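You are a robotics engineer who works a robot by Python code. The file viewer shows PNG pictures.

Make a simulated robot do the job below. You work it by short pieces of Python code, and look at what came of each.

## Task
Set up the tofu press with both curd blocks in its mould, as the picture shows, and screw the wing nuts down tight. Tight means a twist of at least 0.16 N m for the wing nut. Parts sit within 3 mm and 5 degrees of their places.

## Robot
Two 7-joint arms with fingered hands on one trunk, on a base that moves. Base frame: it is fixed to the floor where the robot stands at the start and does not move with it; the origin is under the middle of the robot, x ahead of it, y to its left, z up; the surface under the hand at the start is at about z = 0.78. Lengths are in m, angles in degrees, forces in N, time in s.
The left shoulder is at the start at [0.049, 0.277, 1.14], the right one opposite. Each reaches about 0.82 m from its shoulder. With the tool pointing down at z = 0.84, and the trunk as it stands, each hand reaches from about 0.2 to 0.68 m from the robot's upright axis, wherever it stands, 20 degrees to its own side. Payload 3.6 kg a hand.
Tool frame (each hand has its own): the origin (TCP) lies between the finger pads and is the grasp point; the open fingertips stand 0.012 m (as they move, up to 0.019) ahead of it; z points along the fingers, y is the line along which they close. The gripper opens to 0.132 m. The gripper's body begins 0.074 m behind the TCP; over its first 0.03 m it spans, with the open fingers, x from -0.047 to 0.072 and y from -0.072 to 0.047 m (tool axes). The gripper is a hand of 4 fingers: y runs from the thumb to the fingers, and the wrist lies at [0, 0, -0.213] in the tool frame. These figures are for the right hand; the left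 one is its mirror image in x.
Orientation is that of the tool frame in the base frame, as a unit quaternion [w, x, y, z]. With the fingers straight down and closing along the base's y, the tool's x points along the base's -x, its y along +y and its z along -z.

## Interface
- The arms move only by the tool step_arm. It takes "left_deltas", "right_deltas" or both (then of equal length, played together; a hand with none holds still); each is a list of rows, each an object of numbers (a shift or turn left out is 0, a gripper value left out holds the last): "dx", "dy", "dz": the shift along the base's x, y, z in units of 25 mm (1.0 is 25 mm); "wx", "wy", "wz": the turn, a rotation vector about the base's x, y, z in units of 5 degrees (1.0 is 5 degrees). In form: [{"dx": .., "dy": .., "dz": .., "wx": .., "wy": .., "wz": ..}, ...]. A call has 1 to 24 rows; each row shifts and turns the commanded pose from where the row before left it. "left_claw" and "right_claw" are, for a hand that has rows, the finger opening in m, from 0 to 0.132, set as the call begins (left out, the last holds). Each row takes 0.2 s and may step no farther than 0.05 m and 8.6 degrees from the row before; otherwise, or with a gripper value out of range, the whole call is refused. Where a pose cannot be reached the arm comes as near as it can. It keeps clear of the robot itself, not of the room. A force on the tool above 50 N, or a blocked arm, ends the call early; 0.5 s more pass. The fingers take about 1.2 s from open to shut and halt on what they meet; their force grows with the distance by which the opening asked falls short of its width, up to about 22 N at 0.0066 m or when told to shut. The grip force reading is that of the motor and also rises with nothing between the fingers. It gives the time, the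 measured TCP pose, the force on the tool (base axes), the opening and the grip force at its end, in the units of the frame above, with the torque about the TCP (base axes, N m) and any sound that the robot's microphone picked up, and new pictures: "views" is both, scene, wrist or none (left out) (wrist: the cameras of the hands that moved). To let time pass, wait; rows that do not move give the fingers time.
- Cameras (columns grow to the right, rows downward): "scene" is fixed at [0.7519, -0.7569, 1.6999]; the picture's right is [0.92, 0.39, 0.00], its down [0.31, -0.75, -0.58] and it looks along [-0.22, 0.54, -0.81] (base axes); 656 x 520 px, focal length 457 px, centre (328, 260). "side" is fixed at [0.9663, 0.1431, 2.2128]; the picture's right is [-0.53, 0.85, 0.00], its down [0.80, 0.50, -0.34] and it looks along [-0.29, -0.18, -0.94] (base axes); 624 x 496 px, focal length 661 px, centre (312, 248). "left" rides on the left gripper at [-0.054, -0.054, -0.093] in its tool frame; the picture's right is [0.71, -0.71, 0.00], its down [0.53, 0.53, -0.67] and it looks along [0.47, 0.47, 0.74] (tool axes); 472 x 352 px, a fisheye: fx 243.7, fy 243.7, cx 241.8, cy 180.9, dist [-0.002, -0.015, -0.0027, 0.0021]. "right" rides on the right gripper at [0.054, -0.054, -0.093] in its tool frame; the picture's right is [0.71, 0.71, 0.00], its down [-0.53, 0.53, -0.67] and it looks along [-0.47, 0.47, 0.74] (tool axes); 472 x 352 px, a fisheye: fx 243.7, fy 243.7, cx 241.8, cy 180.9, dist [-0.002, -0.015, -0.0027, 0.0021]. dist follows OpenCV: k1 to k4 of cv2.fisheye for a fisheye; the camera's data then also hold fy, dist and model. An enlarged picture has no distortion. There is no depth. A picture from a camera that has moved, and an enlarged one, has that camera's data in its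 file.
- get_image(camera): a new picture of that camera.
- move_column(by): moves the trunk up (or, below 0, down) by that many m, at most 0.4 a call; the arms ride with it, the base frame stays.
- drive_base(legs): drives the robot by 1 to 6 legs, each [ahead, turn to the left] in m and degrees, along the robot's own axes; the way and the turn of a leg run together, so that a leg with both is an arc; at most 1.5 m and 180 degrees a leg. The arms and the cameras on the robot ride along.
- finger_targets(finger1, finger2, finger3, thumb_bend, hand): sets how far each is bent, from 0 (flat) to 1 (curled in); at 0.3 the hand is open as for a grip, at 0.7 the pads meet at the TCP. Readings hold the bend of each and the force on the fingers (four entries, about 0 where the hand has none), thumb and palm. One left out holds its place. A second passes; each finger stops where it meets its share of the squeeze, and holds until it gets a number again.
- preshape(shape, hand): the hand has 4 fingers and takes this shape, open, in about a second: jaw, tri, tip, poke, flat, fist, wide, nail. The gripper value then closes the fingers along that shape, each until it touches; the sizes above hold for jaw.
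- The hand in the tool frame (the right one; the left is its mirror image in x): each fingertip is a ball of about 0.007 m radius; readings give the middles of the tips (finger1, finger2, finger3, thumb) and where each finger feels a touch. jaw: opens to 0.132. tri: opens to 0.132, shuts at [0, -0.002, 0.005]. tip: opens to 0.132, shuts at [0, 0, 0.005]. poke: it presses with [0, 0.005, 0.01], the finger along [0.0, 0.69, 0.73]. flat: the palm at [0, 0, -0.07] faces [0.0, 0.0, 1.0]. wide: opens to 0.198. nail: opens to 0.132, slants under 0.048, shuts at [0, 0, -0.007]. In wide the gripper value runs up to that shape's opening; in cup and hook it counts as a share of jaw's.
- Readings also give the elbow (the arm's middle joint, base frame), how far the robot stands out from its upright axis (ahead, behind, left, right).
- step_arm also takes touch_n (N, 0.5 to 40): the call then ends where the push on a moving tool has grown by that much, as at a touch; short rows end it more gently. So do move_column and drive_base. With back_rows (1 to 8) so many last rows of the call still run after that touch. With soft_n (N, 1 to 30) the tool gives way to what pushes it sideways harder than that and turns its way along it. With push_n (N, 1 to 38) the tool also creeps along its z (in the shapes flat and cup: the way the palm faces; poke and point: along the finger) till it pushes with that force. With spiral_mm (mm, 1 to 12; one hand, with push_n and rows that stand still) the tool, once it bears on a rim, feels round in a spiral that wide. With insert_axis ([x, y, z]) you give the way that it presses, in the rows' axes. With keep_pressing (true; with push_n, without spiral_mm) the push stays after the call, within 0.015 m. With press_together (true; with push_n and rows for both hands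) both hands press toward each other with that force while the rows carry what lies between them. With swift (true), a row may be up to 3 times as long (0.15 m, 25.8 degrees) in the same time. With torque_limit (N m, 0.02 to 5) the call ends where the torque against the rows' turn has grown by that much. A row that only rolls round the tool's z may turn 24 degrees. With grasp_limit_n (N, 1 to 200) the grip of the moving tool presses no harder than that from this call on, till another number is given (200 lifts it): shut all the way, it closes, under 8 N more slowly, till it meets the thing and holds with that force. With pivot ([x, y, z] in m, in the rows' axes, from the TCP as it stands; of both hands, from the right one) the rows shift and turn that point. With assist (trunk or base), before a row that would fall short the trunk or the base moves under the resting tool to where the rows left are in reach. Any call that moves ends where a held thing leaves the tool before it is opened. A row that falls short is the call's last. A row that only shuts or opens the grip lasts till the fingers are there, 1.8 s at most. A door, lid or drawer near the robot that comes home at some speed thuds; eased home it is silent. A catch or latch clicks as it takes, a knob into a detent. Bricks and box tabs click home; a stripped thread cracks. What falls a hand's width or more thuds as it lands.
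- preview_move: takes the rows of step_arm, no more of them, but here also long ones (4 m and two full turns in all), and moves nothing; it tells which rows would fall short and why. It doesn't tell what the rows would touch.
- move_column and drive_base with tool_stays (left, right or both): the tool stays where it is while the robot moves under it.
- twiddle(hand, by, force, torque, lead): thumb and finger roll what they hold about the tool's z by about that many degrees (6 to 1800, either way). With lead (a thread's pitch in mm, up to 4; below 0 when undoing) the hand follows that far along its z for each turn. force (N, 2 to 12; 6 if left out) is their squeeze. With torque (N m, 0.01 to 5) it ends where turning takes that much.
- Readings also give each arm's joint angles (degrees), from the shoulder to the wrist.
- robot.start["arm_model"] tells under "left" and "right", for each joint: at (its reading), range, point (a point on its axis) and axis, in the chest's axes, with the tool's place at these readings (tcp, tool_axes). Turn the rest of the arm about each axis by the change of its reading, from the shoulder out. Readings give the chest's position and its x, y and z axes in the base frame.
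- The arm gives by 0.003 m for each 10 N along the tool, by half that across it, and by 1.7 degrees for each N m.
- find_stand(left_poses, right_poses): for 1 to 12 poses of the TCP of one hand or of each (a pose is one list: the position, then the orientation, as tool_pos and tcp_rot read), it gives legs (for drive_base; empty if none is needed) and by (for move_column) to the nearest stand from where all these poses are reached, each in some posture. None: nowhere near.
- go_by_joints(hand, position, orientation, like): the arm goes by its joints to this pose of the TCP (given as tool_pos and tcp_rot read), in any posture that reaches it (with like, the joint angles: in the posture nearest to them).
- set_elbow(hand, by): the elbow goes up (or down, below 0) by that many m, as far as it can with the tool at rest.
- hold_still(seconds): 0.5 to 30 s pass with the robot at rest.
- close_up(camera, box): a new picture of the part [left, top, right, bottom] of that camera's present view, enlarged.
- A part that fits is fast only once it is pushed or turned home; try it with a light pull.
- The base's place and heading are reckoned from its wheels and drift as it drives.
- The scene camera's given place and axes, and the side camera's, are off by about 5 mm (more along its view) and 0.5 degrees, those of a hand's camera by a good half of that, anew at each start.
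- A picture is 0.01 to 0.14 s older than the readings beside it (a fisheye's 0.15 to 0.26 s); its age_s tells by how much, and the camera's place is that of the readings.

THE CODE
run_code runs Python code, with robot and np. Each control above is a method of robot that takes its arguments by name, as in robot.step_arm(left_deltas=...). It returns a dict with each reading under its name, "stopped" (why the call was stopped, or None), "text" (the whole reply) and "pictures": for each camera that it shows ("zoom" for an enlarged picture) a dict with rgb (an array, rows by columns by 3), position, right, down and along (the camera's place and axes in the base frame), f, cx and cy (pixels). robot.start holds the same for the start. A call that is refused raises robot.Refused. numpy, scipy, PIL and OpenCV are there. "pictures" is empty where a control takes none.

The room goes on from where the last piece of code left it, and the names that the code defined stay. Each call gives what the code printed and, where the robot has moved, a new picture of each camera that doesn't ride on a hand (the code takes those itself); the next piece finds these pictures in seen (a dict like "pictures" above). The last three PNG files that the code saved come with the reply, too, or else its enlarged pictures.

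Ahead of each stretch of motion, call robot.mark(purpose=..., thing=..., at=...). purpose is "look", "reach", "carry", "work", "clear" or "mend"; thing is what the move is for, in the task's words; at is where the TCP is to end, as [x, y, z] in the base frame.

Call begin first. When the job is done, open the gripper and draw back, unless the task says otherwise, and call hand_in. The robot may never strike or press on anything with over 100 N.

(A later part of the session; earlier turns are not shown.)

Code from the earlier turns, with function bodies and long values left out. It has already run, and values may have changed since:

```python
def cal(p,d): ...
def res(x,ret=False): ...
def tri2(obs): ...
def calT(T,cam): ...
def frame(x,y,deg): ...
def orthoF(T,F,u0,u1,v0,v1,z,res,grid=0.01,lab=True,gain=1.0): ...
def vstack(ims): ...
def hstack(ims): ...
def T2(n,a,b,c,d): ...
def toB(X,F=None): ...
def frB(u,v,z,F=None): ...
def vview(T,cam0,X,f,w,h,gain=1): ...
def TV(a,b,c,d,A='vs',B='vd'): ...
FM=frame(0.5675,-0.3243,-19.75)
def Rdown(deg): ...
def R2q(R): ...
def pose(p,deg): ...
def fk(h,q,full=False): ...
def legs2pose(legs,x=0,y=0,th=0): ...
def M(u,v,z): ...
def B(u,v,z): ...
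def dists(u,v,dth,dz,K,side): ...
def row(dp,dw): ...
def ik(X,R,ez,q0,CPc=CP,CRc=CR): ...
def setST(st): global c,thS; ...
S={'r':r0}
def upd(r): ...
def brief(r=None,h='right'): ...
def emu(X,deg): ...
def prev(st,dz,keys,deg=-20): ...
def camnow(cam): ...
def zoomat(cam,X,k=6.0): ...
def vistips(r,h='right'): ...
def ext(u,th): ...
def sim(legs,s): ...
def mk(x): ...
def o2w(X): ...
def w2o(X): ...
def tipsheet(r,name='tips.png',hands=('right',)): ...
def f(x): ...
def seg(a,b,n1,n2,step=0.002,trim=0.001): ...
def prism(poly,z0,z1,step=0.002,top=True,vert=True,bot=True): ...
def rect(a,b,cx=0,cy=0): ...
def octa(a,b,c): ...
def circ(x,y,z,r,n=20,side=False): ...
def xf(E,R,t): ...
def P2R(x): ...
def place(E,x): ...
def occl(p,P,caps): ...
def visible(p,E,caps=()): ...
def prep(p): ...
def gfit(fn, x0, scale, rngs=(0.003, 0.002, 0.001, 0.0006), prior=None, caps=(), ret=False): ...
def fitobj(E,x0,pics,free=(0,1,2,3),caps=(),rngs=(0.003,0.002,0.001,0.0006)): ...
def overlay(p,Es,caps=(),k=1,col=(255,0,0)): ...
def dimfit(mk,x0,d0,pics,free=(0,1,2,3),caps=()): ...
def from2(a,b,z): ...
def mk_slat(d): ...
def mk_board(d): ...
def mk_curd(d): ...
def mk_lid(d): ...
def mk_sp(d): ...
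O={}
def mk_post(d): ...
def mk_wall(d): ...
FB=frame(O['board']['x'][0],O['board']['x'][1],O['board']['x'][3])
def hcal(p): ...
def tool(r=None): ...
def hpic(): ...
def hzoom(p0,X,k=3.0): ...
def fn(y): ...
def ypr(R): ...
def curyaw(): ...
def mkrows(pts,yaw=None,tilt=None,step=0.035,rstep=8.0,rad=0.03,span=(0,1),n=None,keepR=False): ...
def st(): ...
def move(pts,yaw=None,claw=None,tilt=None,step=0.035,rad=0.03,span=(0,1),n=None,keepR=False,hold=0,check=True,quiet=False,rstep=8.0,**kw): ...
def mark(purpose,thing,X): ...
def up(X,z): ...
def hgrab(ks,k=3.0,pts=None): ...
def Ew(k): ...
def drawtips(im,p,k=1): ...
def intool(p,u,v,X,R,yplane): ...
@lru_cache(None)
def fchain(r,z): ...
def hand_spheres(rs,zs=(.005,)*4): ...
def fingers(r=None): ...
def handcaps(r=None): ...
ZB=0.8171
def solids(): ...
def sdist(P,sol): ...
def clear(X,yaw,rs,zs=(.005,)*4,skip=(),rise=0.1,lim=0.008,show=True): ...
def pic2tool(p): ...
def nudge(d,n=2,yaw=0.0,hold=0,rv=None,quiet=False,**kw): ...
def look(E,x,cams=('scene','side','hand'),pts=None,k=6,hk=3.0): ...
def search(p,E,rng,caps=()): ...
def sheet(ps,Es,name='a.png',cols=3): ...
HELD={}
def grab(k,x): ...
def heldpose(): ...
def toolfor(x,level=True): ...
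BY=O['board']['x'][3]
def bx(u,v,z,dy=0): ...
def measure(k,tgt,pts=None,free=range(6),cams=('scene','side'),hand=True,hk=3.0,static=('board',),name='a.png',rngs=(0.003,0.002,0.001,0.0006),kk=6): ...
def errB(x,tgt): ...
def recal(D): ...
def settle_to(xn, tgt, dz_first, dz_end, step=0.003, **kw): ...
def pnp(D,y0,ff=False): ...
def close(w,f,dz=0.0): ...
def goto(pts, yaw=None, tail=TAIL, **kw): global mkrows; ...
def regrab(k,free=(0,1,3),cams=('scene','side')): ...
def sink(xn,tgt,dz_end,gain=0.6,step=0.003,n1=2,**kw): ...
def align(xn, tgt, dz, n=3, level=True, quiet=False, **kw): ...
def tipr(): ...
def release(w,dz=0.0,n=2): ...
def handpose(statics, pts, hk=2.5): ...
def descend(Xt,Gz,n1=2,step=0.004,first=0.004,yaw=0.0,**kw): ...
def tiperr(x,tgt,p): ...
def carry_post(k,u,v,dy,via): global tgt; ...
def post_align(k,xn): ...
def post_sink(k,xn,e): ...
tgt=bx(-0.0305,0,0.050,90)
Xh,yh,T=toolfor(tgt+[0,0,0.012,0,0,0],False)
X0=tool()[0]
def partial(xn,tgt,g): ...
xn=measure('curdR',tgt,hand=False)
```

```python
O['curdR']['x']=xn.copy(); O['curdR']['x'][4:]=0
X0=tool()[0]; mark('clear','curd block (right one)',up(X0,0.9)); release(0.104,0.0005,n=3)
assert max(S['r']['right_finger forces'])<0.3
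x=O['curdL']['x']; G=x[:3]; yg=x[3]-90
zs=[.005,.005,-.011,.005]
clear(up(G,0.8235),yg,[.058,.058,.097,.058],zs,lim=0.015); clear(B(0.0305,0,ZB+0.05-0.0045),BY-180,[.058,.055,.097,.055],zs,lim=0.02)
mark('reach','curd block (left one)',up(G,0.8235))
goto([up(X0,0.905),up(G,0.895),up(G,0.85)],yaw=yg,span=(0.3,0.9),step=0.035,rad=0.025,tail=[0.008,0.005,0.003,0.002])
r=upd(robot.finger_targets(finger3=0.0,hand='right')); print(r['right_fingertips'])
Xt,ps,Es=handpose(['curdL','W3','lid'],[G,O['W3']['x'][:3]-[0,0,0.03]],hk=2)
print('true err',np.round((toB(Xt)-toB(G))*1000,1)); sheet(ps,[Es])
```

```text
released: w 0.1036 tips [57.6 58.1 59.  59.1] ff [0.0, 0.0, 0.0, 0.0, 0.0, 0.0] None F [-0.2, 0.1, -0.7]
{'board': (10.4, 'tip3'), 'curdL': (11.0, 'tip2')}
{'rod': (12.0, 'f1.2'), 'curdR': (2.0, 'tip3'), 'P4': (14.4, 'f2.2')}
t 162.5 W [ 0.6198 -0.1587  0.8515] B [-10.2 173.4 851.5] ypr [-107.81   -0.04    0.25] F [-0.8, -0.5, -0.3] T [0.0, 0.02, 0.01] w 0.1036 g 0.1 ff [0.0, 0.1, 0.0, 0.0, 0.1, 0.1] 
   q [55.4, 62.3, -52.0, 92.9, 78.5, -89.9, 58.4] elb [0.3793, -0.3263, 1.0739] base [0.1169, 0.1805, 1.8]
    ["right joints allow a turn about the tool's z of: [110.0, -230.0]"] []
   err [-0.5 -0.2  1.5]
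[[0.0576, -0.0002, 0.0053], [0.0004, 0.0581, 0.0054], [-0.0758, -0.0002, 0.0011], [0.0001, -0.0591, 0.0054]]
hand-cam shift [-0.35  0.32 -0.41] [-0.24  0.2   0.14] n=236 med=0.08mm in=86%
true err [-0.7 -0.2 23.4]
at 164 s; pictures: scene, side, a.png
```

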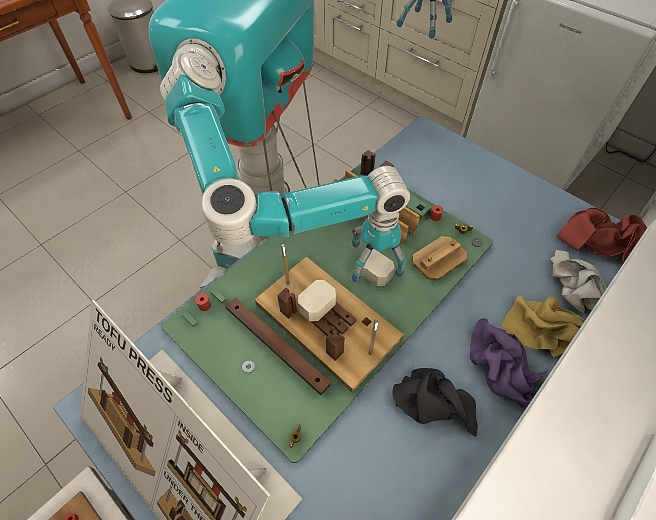

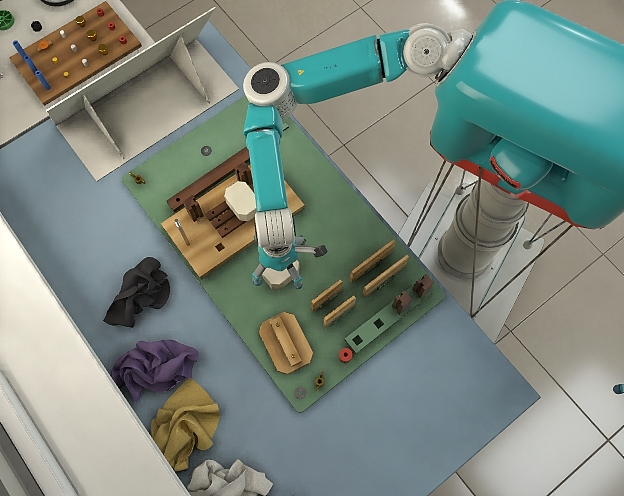

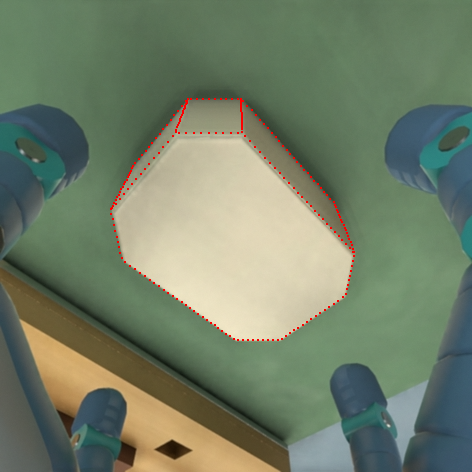

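```python
r=nudge([0.0003,0,0.825-0.8513],n=6,hold=2,touch_n=3); print(r['right_fingertips'])
r=upd(robot.finger_targets(finger2=0.6,thumb_bend=0.6,hand='right')); st(); print(r['right_fingertips'],r['right_bend'])
xn,ps=regrab('curdL',free=(0,1,3)); sheet(ps,[place(O['curdL']['E'],xn)])
```

```text
t 165.9 W [ 0.62   -0.1586  0.8241] B [-10.  173.6 824.1] ypr [-107.81   -0.2     0.28] F [0.7, 0.0, 0.5] T [0.02, 0.0, 0.02] w 0.0681 g 0.1 ff [0.0, 0.1, 0.0, 0.1, 0.0, 0.0] 
   q [53.4, 60.7, -53.1, 91.2, 76.3, -87.2, 57.7] elb [0.3773, -0.3179, 1.0594] base [0.1169, 0.1805, 1.8]
    ["right joints allow a turn about the tool's z of: [130.0, -230.0]"] ['right_mean force: [0.14, -0.06, -0.11]']
[[0.0576, -0.0002, 0.0053], [0.0004, 0.0581, 0.0054], [-0.0899, 0.0002, -0.0066], [0.0001, -0.0591, 0.0054]]
t 167.2 W [ 0.6196 -0.1593  0.826 ] B [-10.2 172.8 826. ] ypr [-107.81   -0.14    0.19] F [-0.9, 0.4, 1.2] T [0.02, 0.07, 0.04] w 0.0561 g 4.0 ff [0.0, 3.9, 0.0, 0.0, 5.0, 0.0] 
   q [53.4, 60.7, -53.0, 91.2, 76.4, -87.3, 57.7] elb [0.378, -0.3226, 1.0599] base [0.1169, 0.1805, 1.8]
    [] ['right_mean force: [-0.61, 0.34, 0.4]', 'right_touch: [-, [0.0, 0.0434, 0.0056], -, [0.0, -0.0362, 0.0063]]']
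[[0.0576, -0.0002, 0.0053], [-0.0004, 0.0496, 0.0063], [-0.0961, -0.0005, -0.0098], [-0.0002, -0.0395, 0.0068]] [0.39, 0.44, 0.06, 0.52]
moved du,dv,dz=4.61 0.28 0.00 mm  dyaw -0.30 pitch 0.00 roll 0.00 n=235 med=0.09mm in=77%
in hand [ 0.8  5.2 -1.9] 89.71
at 167 s; pictures: scene, side, a.png
```

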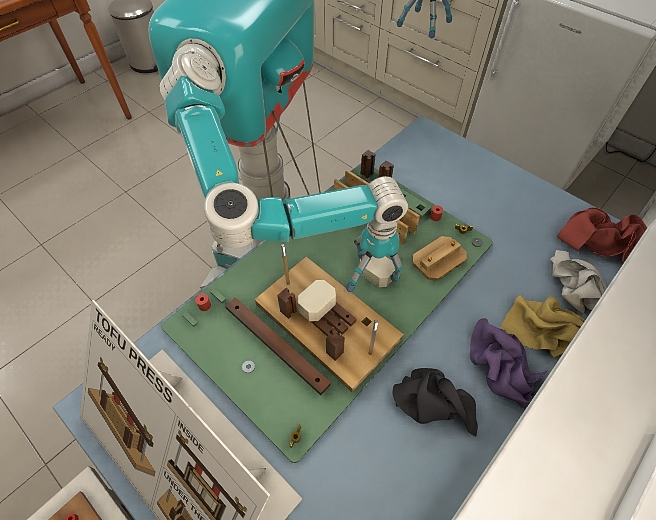

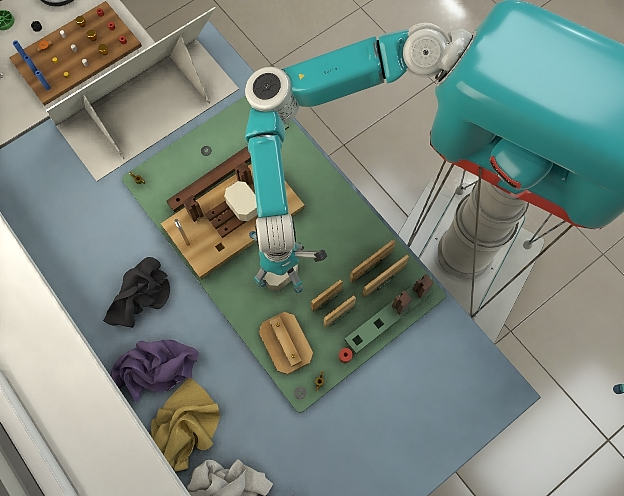

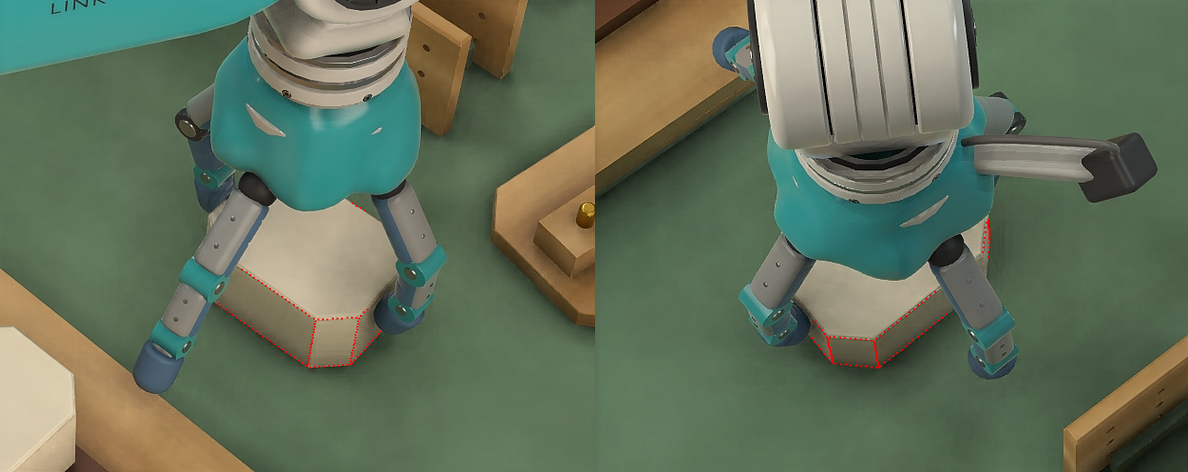

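```python
tgt=bx(0.0305,0,0.050,-90); Xh,yh,T=toolfor(tgt+[0,0,0.012,0,0,0],False); print(yh)
mark('carry','curd block (left one)',toolfor(tgt,False)[0])
X0=tool()[0]
r=upd(robot.step_arm(right_deltas=[{'dx':0.0}]*2+[{'dz':0.1},{'dz':0.2},{'dz':0.2}],grasp_limit_n=15)); st(); print(r['right_fingertips'])
x=heldpose(); ps=look(None,x,cams=('scene','side')); xn,info=fitobj(O['curdL']['E'],x,ps,free=range(6)); print(errB(xn,x),info); sheet(ps,[place(O['curdL']['E'],xn)])
```

```text
-200.6251496551022
t 168.7 W [ 0.6207 -0.16    0.8379] B [ -8.9 172.5 837.9] ypr [-107.81   -0.2     0.28] F [1.0, -0.8, -2.0] T [0.01, 0.03, 0.01] w 0.0533 g 7.1 ff [0.1, 7.0, 0.1, 0.0, 7.0, 0.1] 
   q [54.2, 61.4, -52.4, 92.0, 77.2, -88.5, 58.0] elb [0.3784, -0.3187, 1.0635] base [0.1169, 0.1805, 1.8]
    ["right joints allow a turn about the tool's z of: [120.0, -230.0]"] ['right_touch: [-, [-0.0005, 0.0485, 0.0053], -, [0.0004, -0.0313, 0.0068]]']
[[0.0576, -0.0002, 0.0053], [-0.0006, 0.0524, 0.0052], [-0.1018, 0.0005, -0.0153], [0.0006, -0.0348, 0.007]]
du,dv,dz=4.19 0.11 -0.34 mm  dyaw -0.20 pitch -0.29 roll -0.21 n=236 med=0.08mm in=84%
at 169 s; pictures: scene, side, a.png
```

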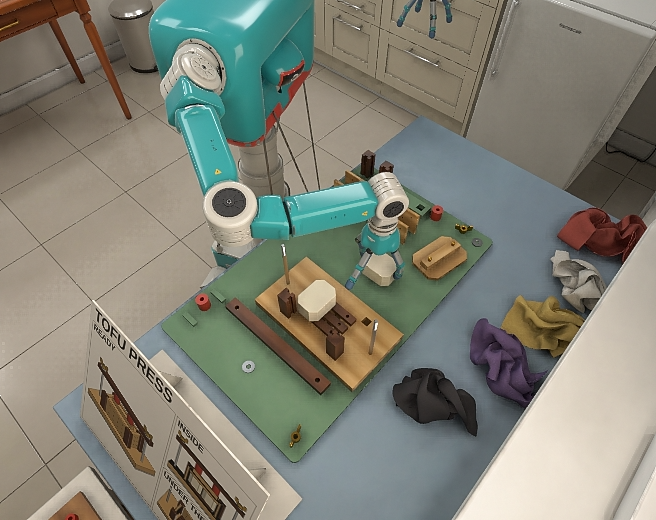

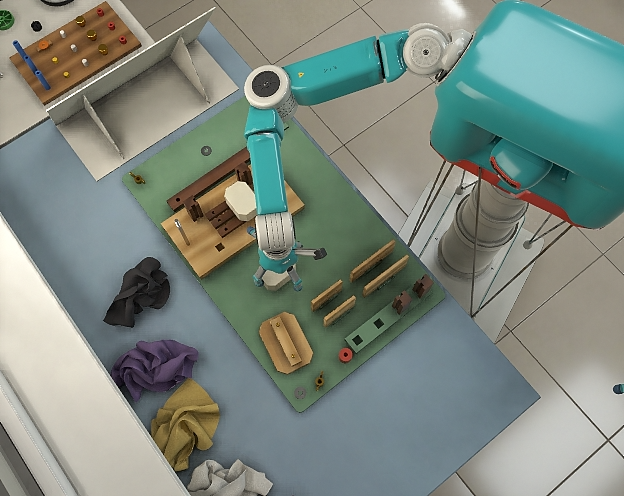

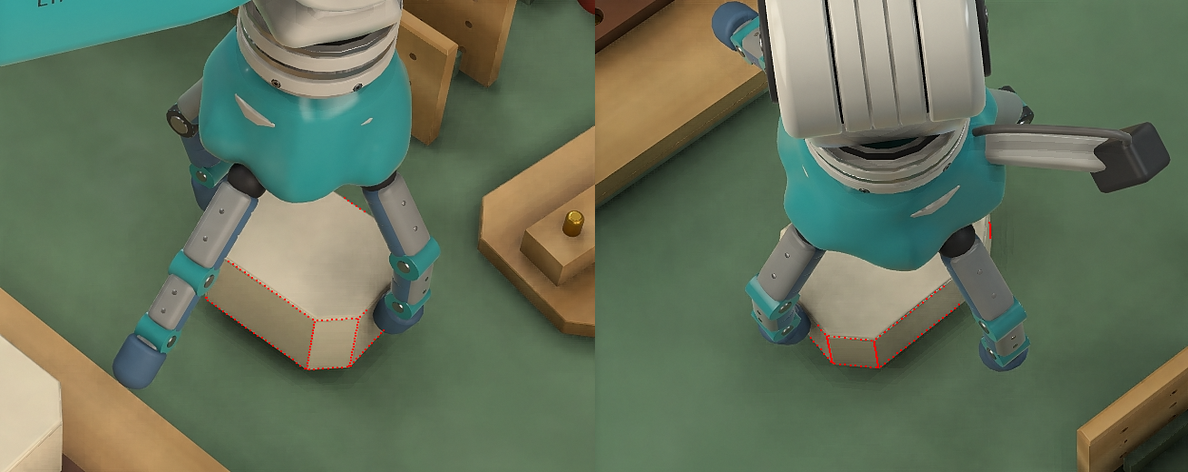

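```python
grab('curdL',xn); Xh,yh,T=toolfor(tgt+[0,0,0.042,0,0,0],False); X0=tool()[0]
goto([up(X0,0.925),up(Xh,0.925),Xh],yaw=yh,span=(0.15,0.9),step=0.03,rad=0.025,tail=[0.004,0.003,0.002]); print(S['r']['right_fingertips'])
xn=measure('curdL',tgt,hand=False,static=('board','curdR'),rngs=(0.005,0.003,0.002,0.001,0.0006))
```

```text
t 173.2 W [ 0.5986 -0.3251  0.9066] B [ 29.3  10.4 906.6] ypr [-200.14   -0.38   -0.17] F [0.4, -0.5, -2.7] T [-0.03, 0.0, 0.01] w 0.0533 g 6.7 ff [0.1, 7.0, 0.0, 0.0, 7.0, 0.1] 
   q [48.9, 80.0, -43.3, 84.5, 88.2, -90.6, 126.5] elb [0.3118, -0.3789, 1.1205] base [0.1169, 0.1805, 1.8]
    ["right joints allow a turn about the tool's z of: [40.0, -290.0]"] ['right_touch: [-, [0.0004, 0.0483, 0.0061], -, [0.0, -0.031, 0.0073]]']
   err [-0.4  1.  -1. ]
[[0.0576, -0.0002, 0.0053], [-0.0006, 0.0524, 0.0052], [-0.1018, 0.0005, -0.0153], [0.0006, -0.0348, 0.007]]
pred-tgt du,dv,dz=-0.35 1.03 41.00 mm  dyaw 0.28 pitch 0.15 roll -0.39
fixed-tgt du,dv,dz=-1.29 1.25 42.02 mm  dyaw 0.47 pitch 0.55 roll -0.34 n=205 med=0.07mm in=86%
at 173 s; pictures: scene, side, a.png
```

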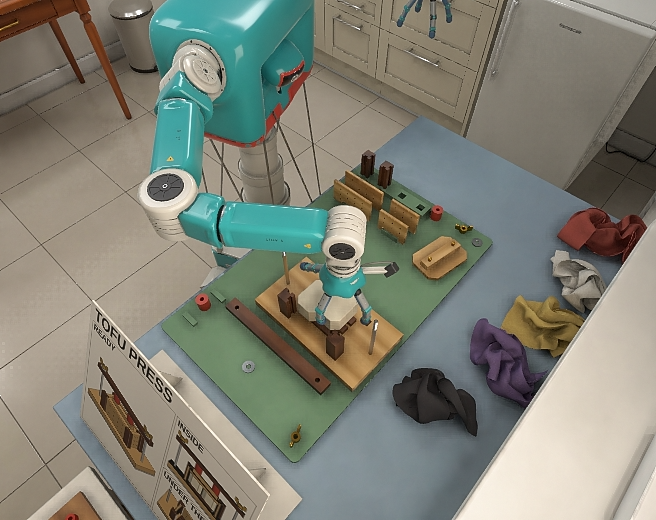

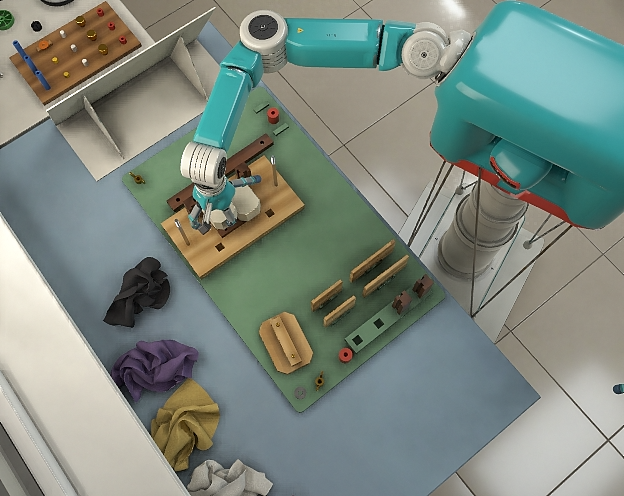

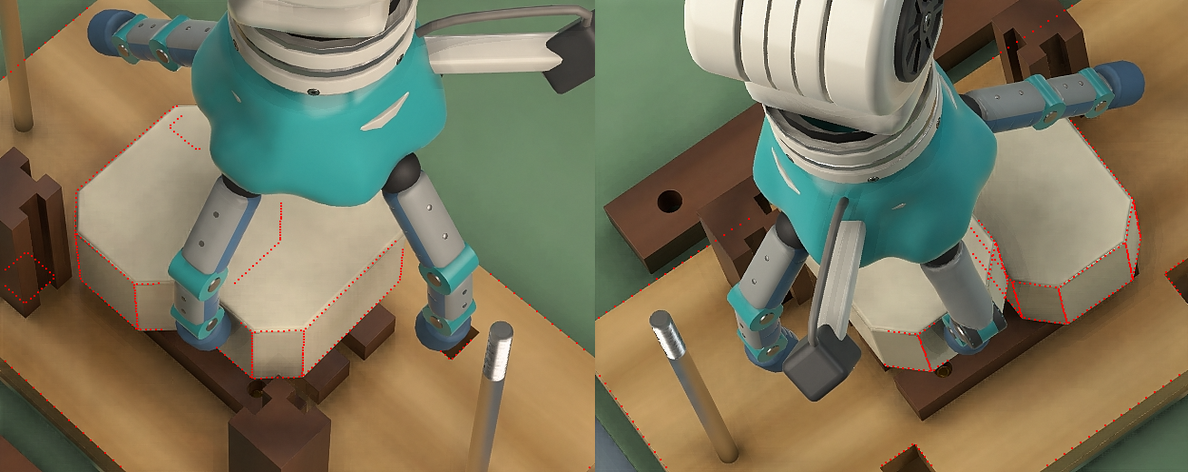

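```python
grab('curdL',xn)
x2=xn.copy(); sink(x2,tgt,0.005,gain=0.8,step=0.006,touch_n=3)
xn=measure('curdL',tgt,hand=False,static=('board','curdR')); grab('curdL',xn)
if not S['r'].get('stopped'):
    sink(xn,tgt,-0.004,gain=0.7,touch_n=3.5)
    xn=measure('curdL',tgt,hand=False,static=('board','curdR'))
```

```text
t 175.5 W [ 0.5992 -0.3264  0.869 ] B [ 30.4   9.4 869. ] ypr [-200.73   -0.38   -0.16] F [0.1, -0.4, -1.5] T [0.04, 0.04, 0.03] w 0.0533 g 6.8 ff [0.1, 7.1, 0.0, 0.0, 6.9, 0.0] 
   q [45.9, 77.8, -44.2, 83.1, 86.1, -86.8, 126.2] elb [0.3102, -0.3772, 1.1024] base [0.1169, 0.1805, 1.8]
    ["right joints allow a turn about the tool's z of: [40.0, -290.0]"] ['right_touch: [-, [0.0007, 0.0496, 0.0058], -, [0.0003, -0.0308, 0.0071]]']
pred-tgt du,dv,dz=-0.36 0.25 4.42 mm  dyaw -0.12 pitch 0.55 roll -0.34
fixed-tgt du,dv,dz=0.19 -0.01 5.30 mm  dyaw 0.00 pitch 0.65 roll -0.34 n=173 med=0.07mm in=89%
STOPPED: stopped in row 6 (right hand): the force on the tool changed by as much as was asked; the commanded pose now lies on the row's line, as far along as the tool got
t 177.2 W [ 0.5982 -0.3265  0.8644] B [ 29.5   8.9 864.4] ypr [-200.73   -0.25   -0.07] F [-0.6, 0.4, 1.0] T [-0.02, 0.06, 0.0] w 0.0533 g 6.9 ff [0.0, 7.0, 0.1, 0.0, 7.2, 0.0] 
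   q [45.4, 77.6, -44.3, 83.1, 85.7, -86.3, 126.3] elb [0.3114, -0.3731, 1.0993] base [0.1169, 0.1805, 1.8]
    ["right joints allow a turn about the tool's z of: [40.0, -290.0]", "stopped in row 6 (right hand): the force on the tool changed by as much as was asked; the commanded pose now lies on the row's line, as far along as the tool got"] ['right_touch: [-, [0.0003, 0.0492, 0.0063], -, [0.0, -0.0309, 0.0069]]']
pred-tgt du,dv,dz=-0.72 -0.45 0.71 mm  dyaw 0.01 pitch 0.55 roll -0.20
fixed-tgt du,dv,dz=-0.37 -0.05 0.95 mm  dyaw 0.00 pitch 0.22 roll 0.18 n=163 med=0.06mm in=86%
at 177 s; pictures: scene, side, a.png
```

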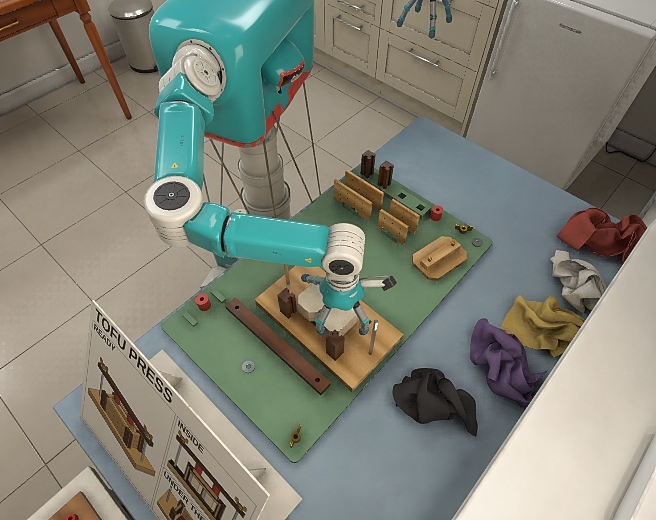

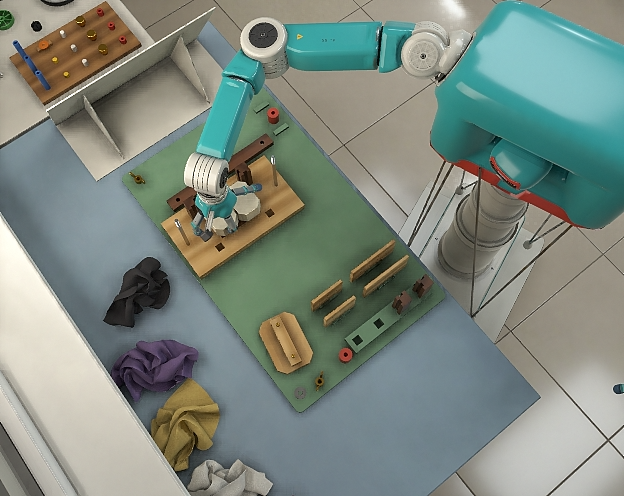

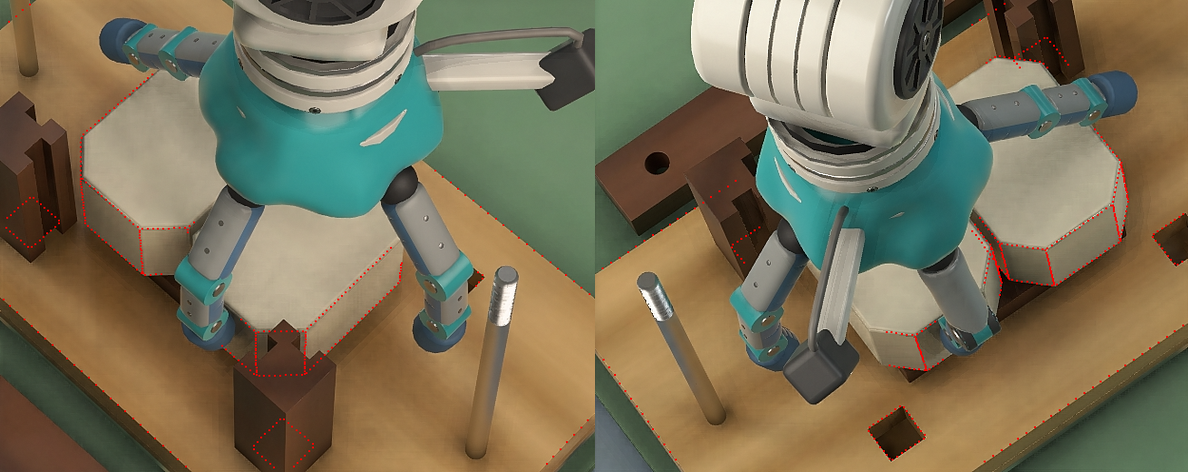

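```python
X0=tool()[0]; mark('clear','curd block (left one)',up(X0,0.91))
r=upd(robot.finger_targets(finger2=0.3,thumb_bend=0.38,hand='right')); print(r['right_fingertips'],r['right_finger forces']); HELD.clear()
ps=look(None,xn,cams=('scene','side')); x2,info=fitobj(O['curdL']['E'],xn,ps,free=range(6)); print(errB(x2,tgt),info); sheet(ps,[place(O['curdL']['E'],x2)])
```

```text
[[0.0576, -0.0002, 0.0053], [0.0002, 0.0623, 0.0072], [-0.1018, 0.0005, -0.0153], [-0.0005, -0.062, 0.0045]] [0.1, 0.0, 0.0, 0.1, 0.1, 0.0]
du,dv,dz=-0.34 2.86 0.95 mm  dyaw -0.06 pitch 0.14 roll 0.22 n=170 med=0.05mm in=82%
at 178 s; pictures: scene, side, a.png
```

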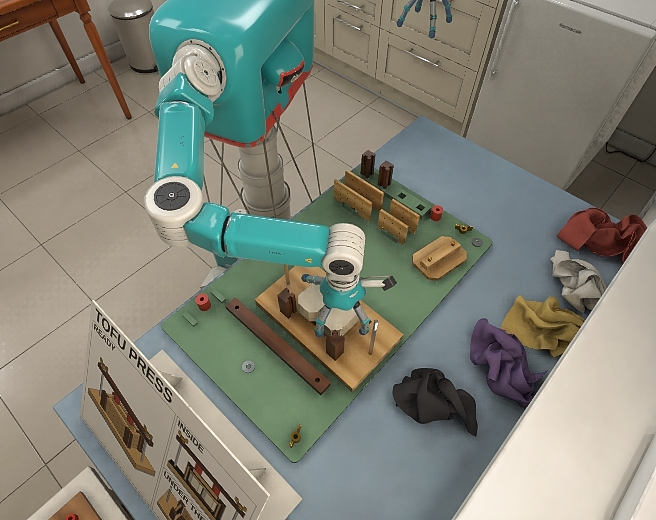

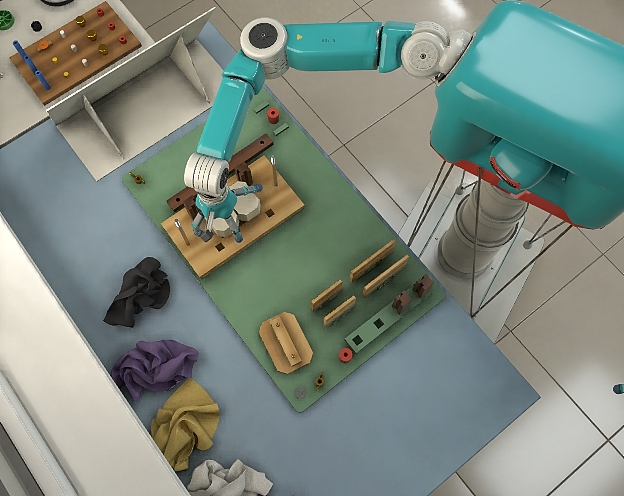

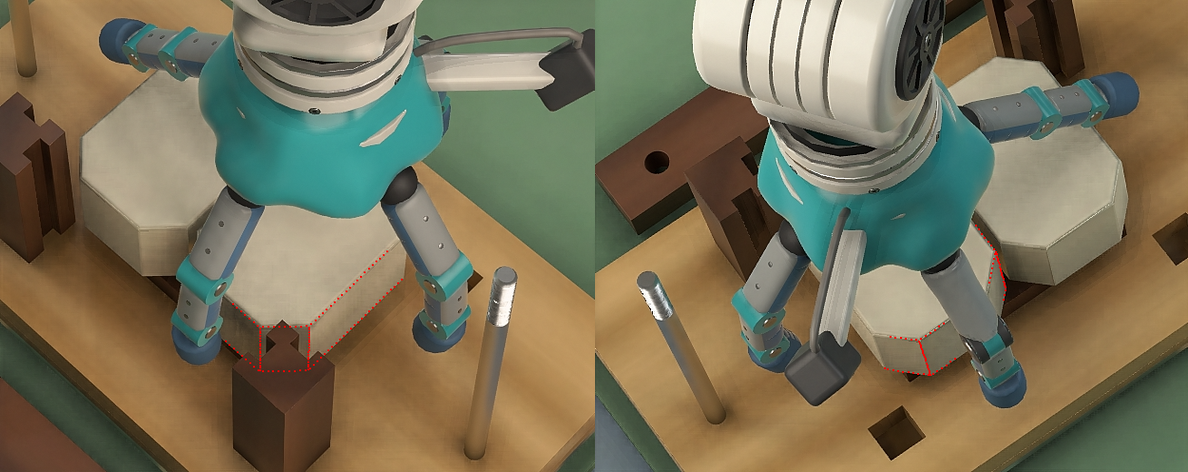

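```python
mark('mend','curd block (left one), nudged back into place',tool()[0]-0.0235*FB[2])
r=nudge(-0.0205*FB[2],n=7,hold=1); print(r['right_fingertips'])
ps=look(None,x2,cams=('scene','side')); x2,info=fitobj(O['curdL']['E'],x2,ps,free=range(6)); print(errB(x2,tgt),info); sheet(ps,[place(O['curdL']['E'],x2)])
```

```text
t 180.5 W [ 0.5915 -0.3443  0.864 ] B [ 29.6 -10.1 864. ] ypr [-200.73   -0.27   -0.18] F [0.1, 0.3, -0.5] T [0.0, -0.02, 0.0] w 0.0674 g 0.3 ff [0.0, 0.1, 0.0, 0.0, 0.3, 0.1] 
   q [43.8, 79.3, -43.6, 81.8, 86.7, -85.4, 123.3] elb [0.3021, -0.3818, 1.1039] base [0.1169, 0.1805, 1.8]
    ["right joints allow a turn about the tool's z of: [50.0, -290.0]"] []
[[0.0576, -0.0002, 0.0053], [0.0001, 0.0727, 0.0055], [-0.1018, 0.0005, -0.0153], [0.0007, -0.0581, 0.0044]]
du,dv,dz=-0.03 0.26 0.68 mm  dyaw -0.68 pitch -0.09 roll 0.24 n=207 med=0.07mm in=88%
at 180 s; pictures: scene, side, a.png
```

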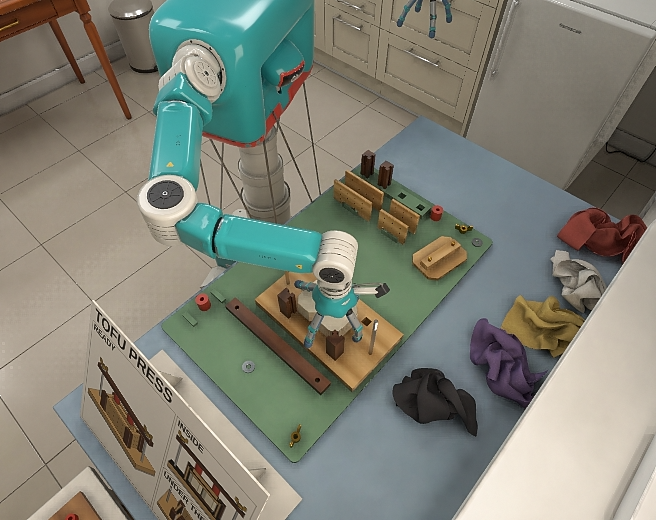

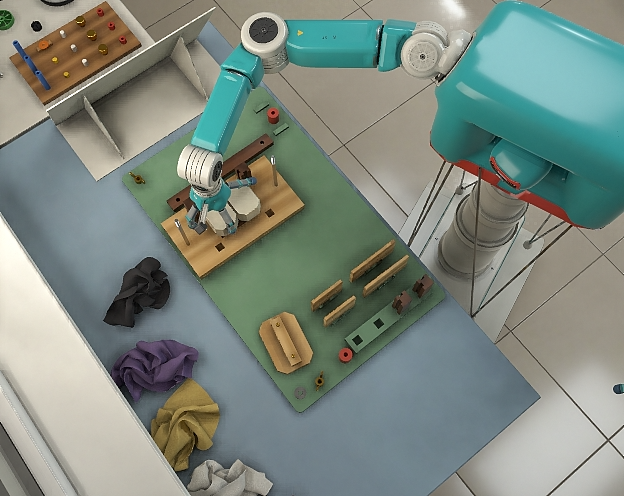

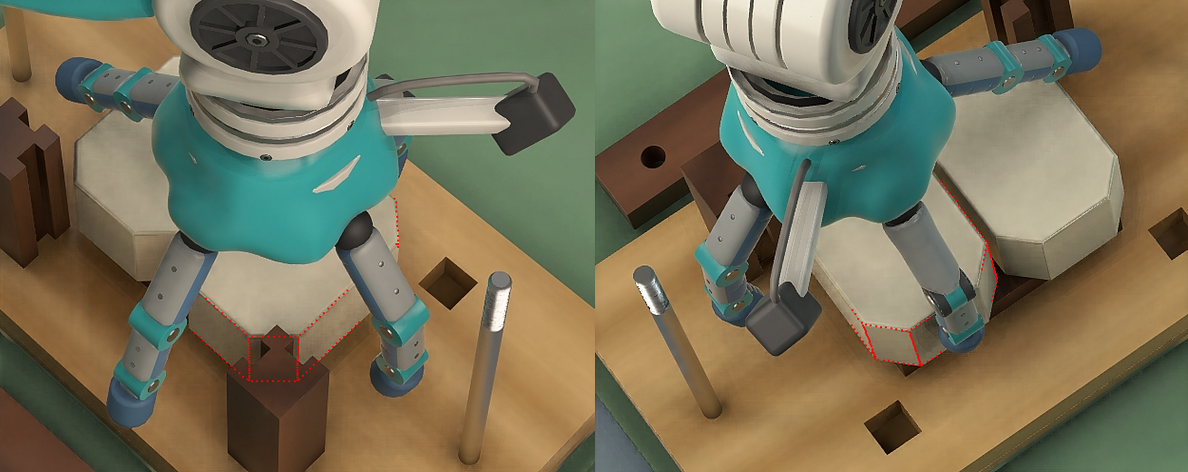

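```python
O['curdL']['x']=x2.copy(); O['curdL']['x'][4:]=0
X0=tool()[0]; G=O['P2']['x'][:3]
mark('reach','corner post',up(G,0.871))
X1=X0+0.006*FB[2]+[0,0,0.002]
move([X1,up(X1,0.915),B(0.01,0.08,0.93)],yaw=-185,span=(0.5,1),step=0.025,rad=0.02,quiet=True)
goto([up(G,0.93),up(G,0.889)],yaw=-109.5,claw=0.036,span=(0,0.85),step=0.035,rad=0.02); print(tipr())
Xt,ps,Es=handpose(['P1','P2','W2','W1'],[O[k]['x'][:3] for k in ('P2','P1')]+[M(-0.2,0.33,0.83)])
print('true err',np.round((toB(Xt)-toB(G))*1000,1)); sheet(ps,[Es])
```

```text
t 186.8 W [0.5518 0.111  0.8889] B [-170.   401.1  888.9] ypr [-109.63    0.19    0.13] F [-0.6, -0.9, 0.0] T [0.01, 0.0, 0.02] w 0.0356 g 0.0 ff [0.0, 0.1, 0.0, 0.1, 0.0, 0.0] 
   q [74.3, 33.4, -63.3, 100.4, 79.2, -96.5, 100.1] elb [0.4745, -0.1674, 1.0742] base [0.1165, 0.1828, 1.8]
    ["right joints allow a turn about the tool's z of: [80.0, -270.0]"] []
   err [-0.3  3.7 -0.1]
[23.4 24.3 23.7 24.9]
hand-cam shift [0.35 0.08 0.2 ] [-0.21  0.08  0.11] n=855 med=0.09mm in=95%
true err [ 0.   3.9 15.8]
at 187 s; pictures: scene, side, a.png
```

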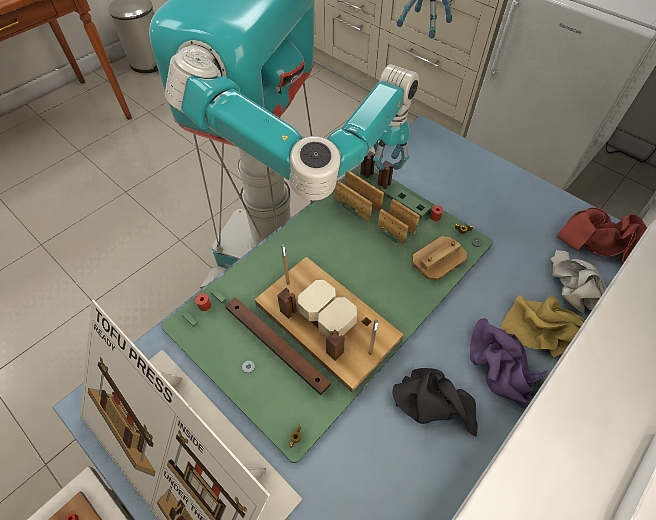

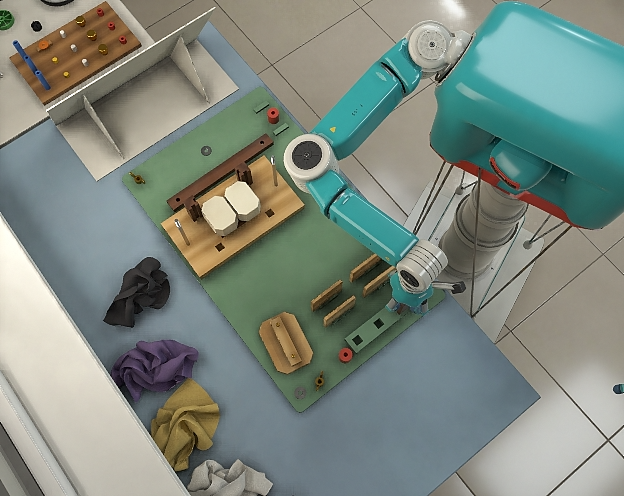

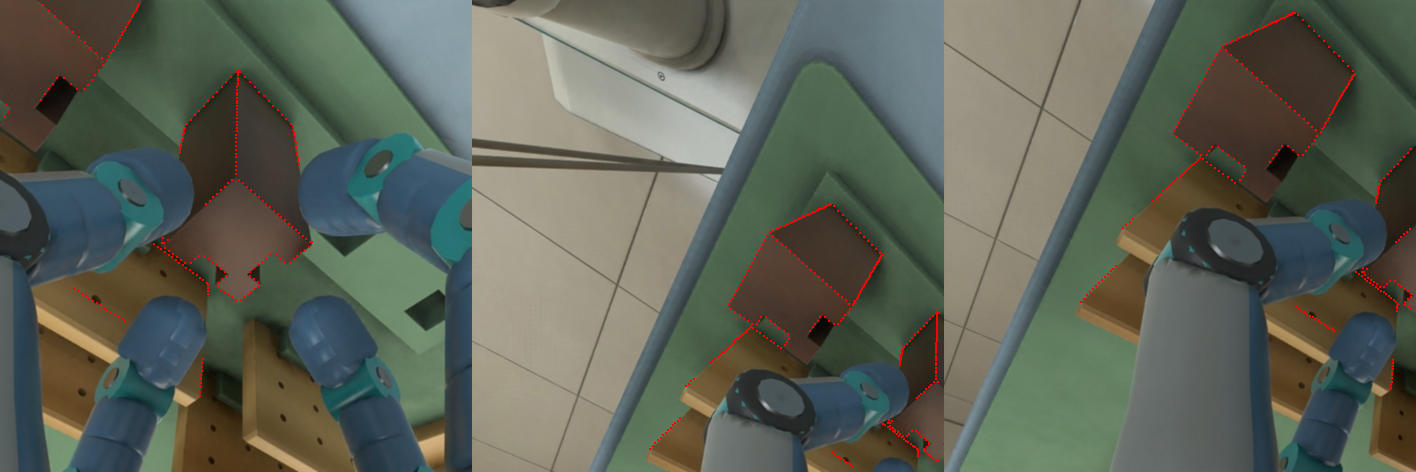

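```python
r=descend(Xt,up(G-0.0005*FM[1]+0.0013*FM[2],0.871),touch_n=3)
assert not r.get('stopped')
close(0.012,12); print(tipr())
xn,ps=regrab('P2',free=range(6))
O['P2']['x']=xn
xn=carry_post('P2',0.069,0.049,-180,[B(0.0,0.2,0)])
```

```text
t 188.4 W [0.5517 0.1069 0.8703] B [-168.6  397.2  870.3] ypr [-109.63    0.19    0.13] F [-0.1, -0.3, -0.7] T [0.01, 0.0, 0.02] w 0.0356 g 0.0 ff [0.0, 0.1, 0.0, 0.1, 0.0, 0.0] 
   q [72.4, 33.5, -64.5, 100.3, 77.2, -94.9, 99.5] elb [0.4674, -0.1707, 1.065] base [0.1165, 0.1828, 1.8]
    ["right joints allow a turn about the tool's z of: [80.0, -270.0]"] []
   err [ 1.6 -1.4 -0.7] tips [23.4 24.3 23.7 24.9]
t 190.3 W [0.552  0.1069 0.8704] B [-168.4  397.3  870.4] ypr [-109.21    0.16   -0.03] F [-0.8, 0.1, -0.4] T [0.02, 0.02, 0.02] w 0.026 g 10.6 ff [8.3, 12.2, 11.8, 0.1, 7.8, 0.0] 
   q [72.4, 33.5, -64.5, 100.2, 77.3, -94.9, 99.0] elb [0.4674, -0.1707, 1.065] base [0.1165, 0.1828, 1.8]
    ["right joints allow a turn about the tool's z of: [80.0, -270.0]"] ['right_mean force: [-0.36, 0.48, 0.3]', 'right_touch: [[0.0131, -0.0003, 0.0032], [0.0004, 0.0133, 0.0012], [-0.013, -0.001, 0.0019], [-0.0003, -0.0125, 0.004]]']
[17.2 13.3 13.2 17. ]
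moved du,dv,dz=1.67 -0.48 1.50 mm  dyaw 0.08 pitch -0.12 roll -0.76 n=175 med=0.03mm in=97%
in hand [-0.5  0.3 -4.4] -0.22
yaw -200.69530800724993
t 196.8 W [ 0.6481 -0.3025  0.9029] B [ 67.5  49.1 902.9] ypr [-200.61    0.25    0.07] F [-0.4, 0.1, -0.3] T [0.04, 0.02, 0.01] w 0.0266 g 12.3 ff [11.3, 13.3, 13.3, 0.0, 11.0, 0.0] 
   q [61.3, 72.4, -55.6, 73.3, 87.8, -88.8, 125.7] elb [0.3586, -0.3463, 1.1256] base [0.1165, 0.1828, 1.8]
    ["right joints allow a turn about the tool's z of: [40.0, -290.0]"] ['right_touch: [[0.013, 0.0007, 0.0026], [0.0021, 0.0129, 0.0027], [-0.0128, -0.0018, 0.0031], [-0.0008, -0.0131, 0.0046]]']
   err [-1.9 -0.2 -1.9]
pred-tgt du,dv,dz=-1.95 -0.18 20.14 mm  dyaw 0.08 pitch 0.25 roll 0.07
fixed-tgt du,dv,dz=-1.07 -0.32 21.72 mm  dyaw 0.27 pitch 0.55 roll -0.52 n=168 med=0.04mm in=95%
tip [-0.31  0.41 21.73]
at 197 s; pictures: scene, side, a.png
```

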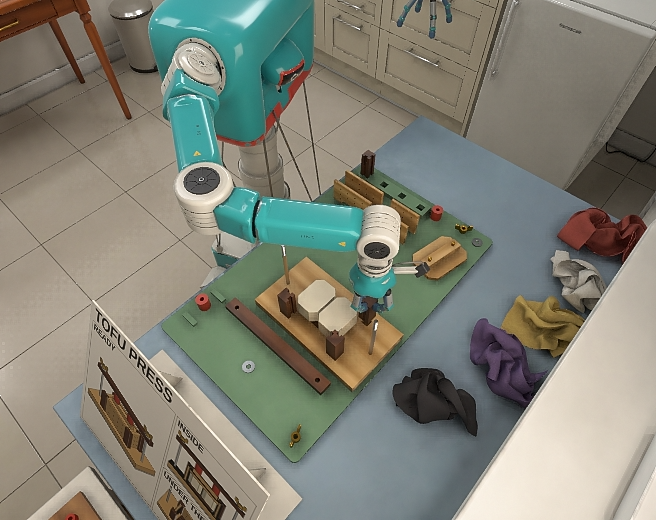

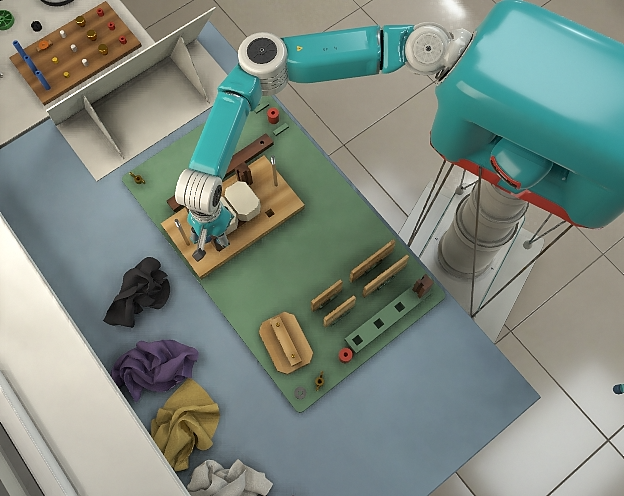

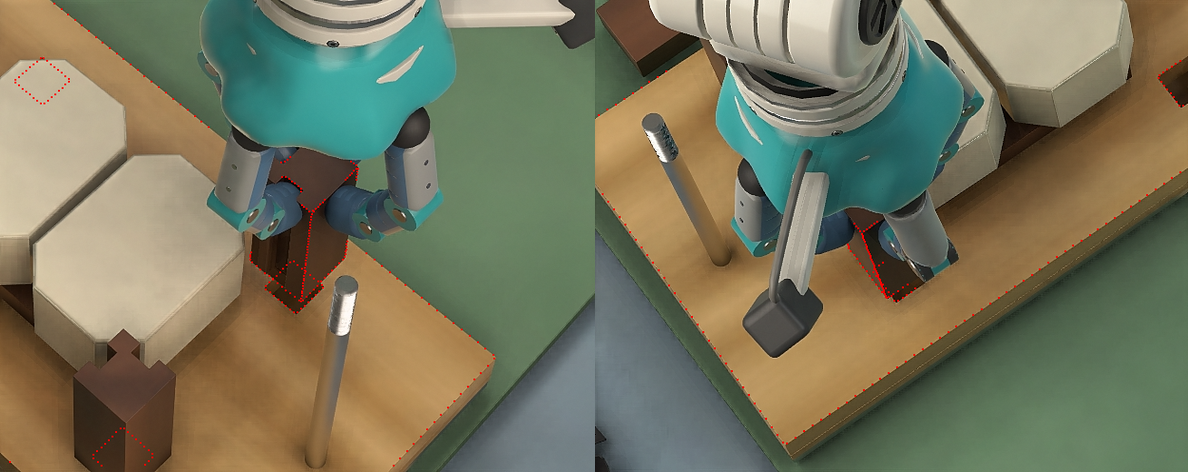

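```python
xn,e=post_align('P2',xn)
if np.abs(e[:2]).max()<0.0012: xn=post_sink('P2',xn,e)
```

```text
t 198.1 W [ 0.6501 -0.3013  0.898 ] B [ 69.   50.9 898. ] ypr [-201.2    -0.25    0.51] F [0.7, 0.6, -0.3] T [0.01, -0.04, 0.02] w 0.027 g 11.5 ff [11.2, 13.4, 13.1, 0.1, 11.3, 0.0] 
   q [61.2, 71.4, -55.9, 72.2, 87.4, -88.8, 126.0] elb [0.3613, -0.3423, 1.1233] base [0.1165, 0.1828, 1.8]
    ["right joints allow a turn about the tool's z of: [40.0, -290.0]"] ['right_touch: [[0.013, -0.0003, 0.0032], [0.0013, 0.0124, 0.0028], [-0.0125, -0.0012, 0.0024], [0.0, -0.0127, 0.0032]]']
pred-tgt du,dv,dz=0.42 1.56 16.82 mm  dyaw -0.31 pitch 0.05 roll -0.08
fixed-tgt du,dv,dz=0.04 0.44 15.31 mm  dyaw -0.22 pitch -0.23 roll -0.04 n=155 med=0.04mm in=91%
tip [-0.28  0.49 15.31]
STOPPED: stopped in row 11 (right hand): the force on the tool changed by as much as was asked; the commanded pose now lies on the row's line, as far along as the tool got
t 201.0 W [ 0.6498 -0.3023  0.8827] B [ 69.   49.9 882.7] ypr [-200.73   -0.26    0.51] F [0.9, 0.1, 2.9] T [0.02, -0.02, -0.02] w 0.0265 g 11.9 ff [11.3, 13.2, 13.4, 0.1, 11.2, 0.1] 
   q [59.7, 70.8, -56.0, 71.9, 86.7, -87.2, 125.3] elb [0.3588, -0.3447, 1.115] base [0.1165, 0.1828, 1.8]
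    ["right joints allow a turn about the tool's z of: [40.0, -290.0]", "stopped in row 11 (right hand): the force on the tool changed by as much as was asked; the commanded pose now lies on the row's line, as far along as the tool got"] ['right_touch: [[0.0131, 0.0003, 0.0034], [0.0017, 0.0132, 0.0034], [-0.0128, -0.0019, 0.0019], [-0.0004, -0.0131, 0.0042]]']
pred-tgt du,dv,dz=0.13 -0.60 0.01 mm  dyaw 0.25 pitch -0.23 roll -0.04
fixed-tgt du,dv,dz=-0.37 -0.19 0.06 mm  dyaw 0.12 pitch 0.20 roll 0.04 n=151 med=0.03mm in=92%
tip [-0.09 -0.24  0.06]
at 201 s; pictures: scene, side, a.png
```

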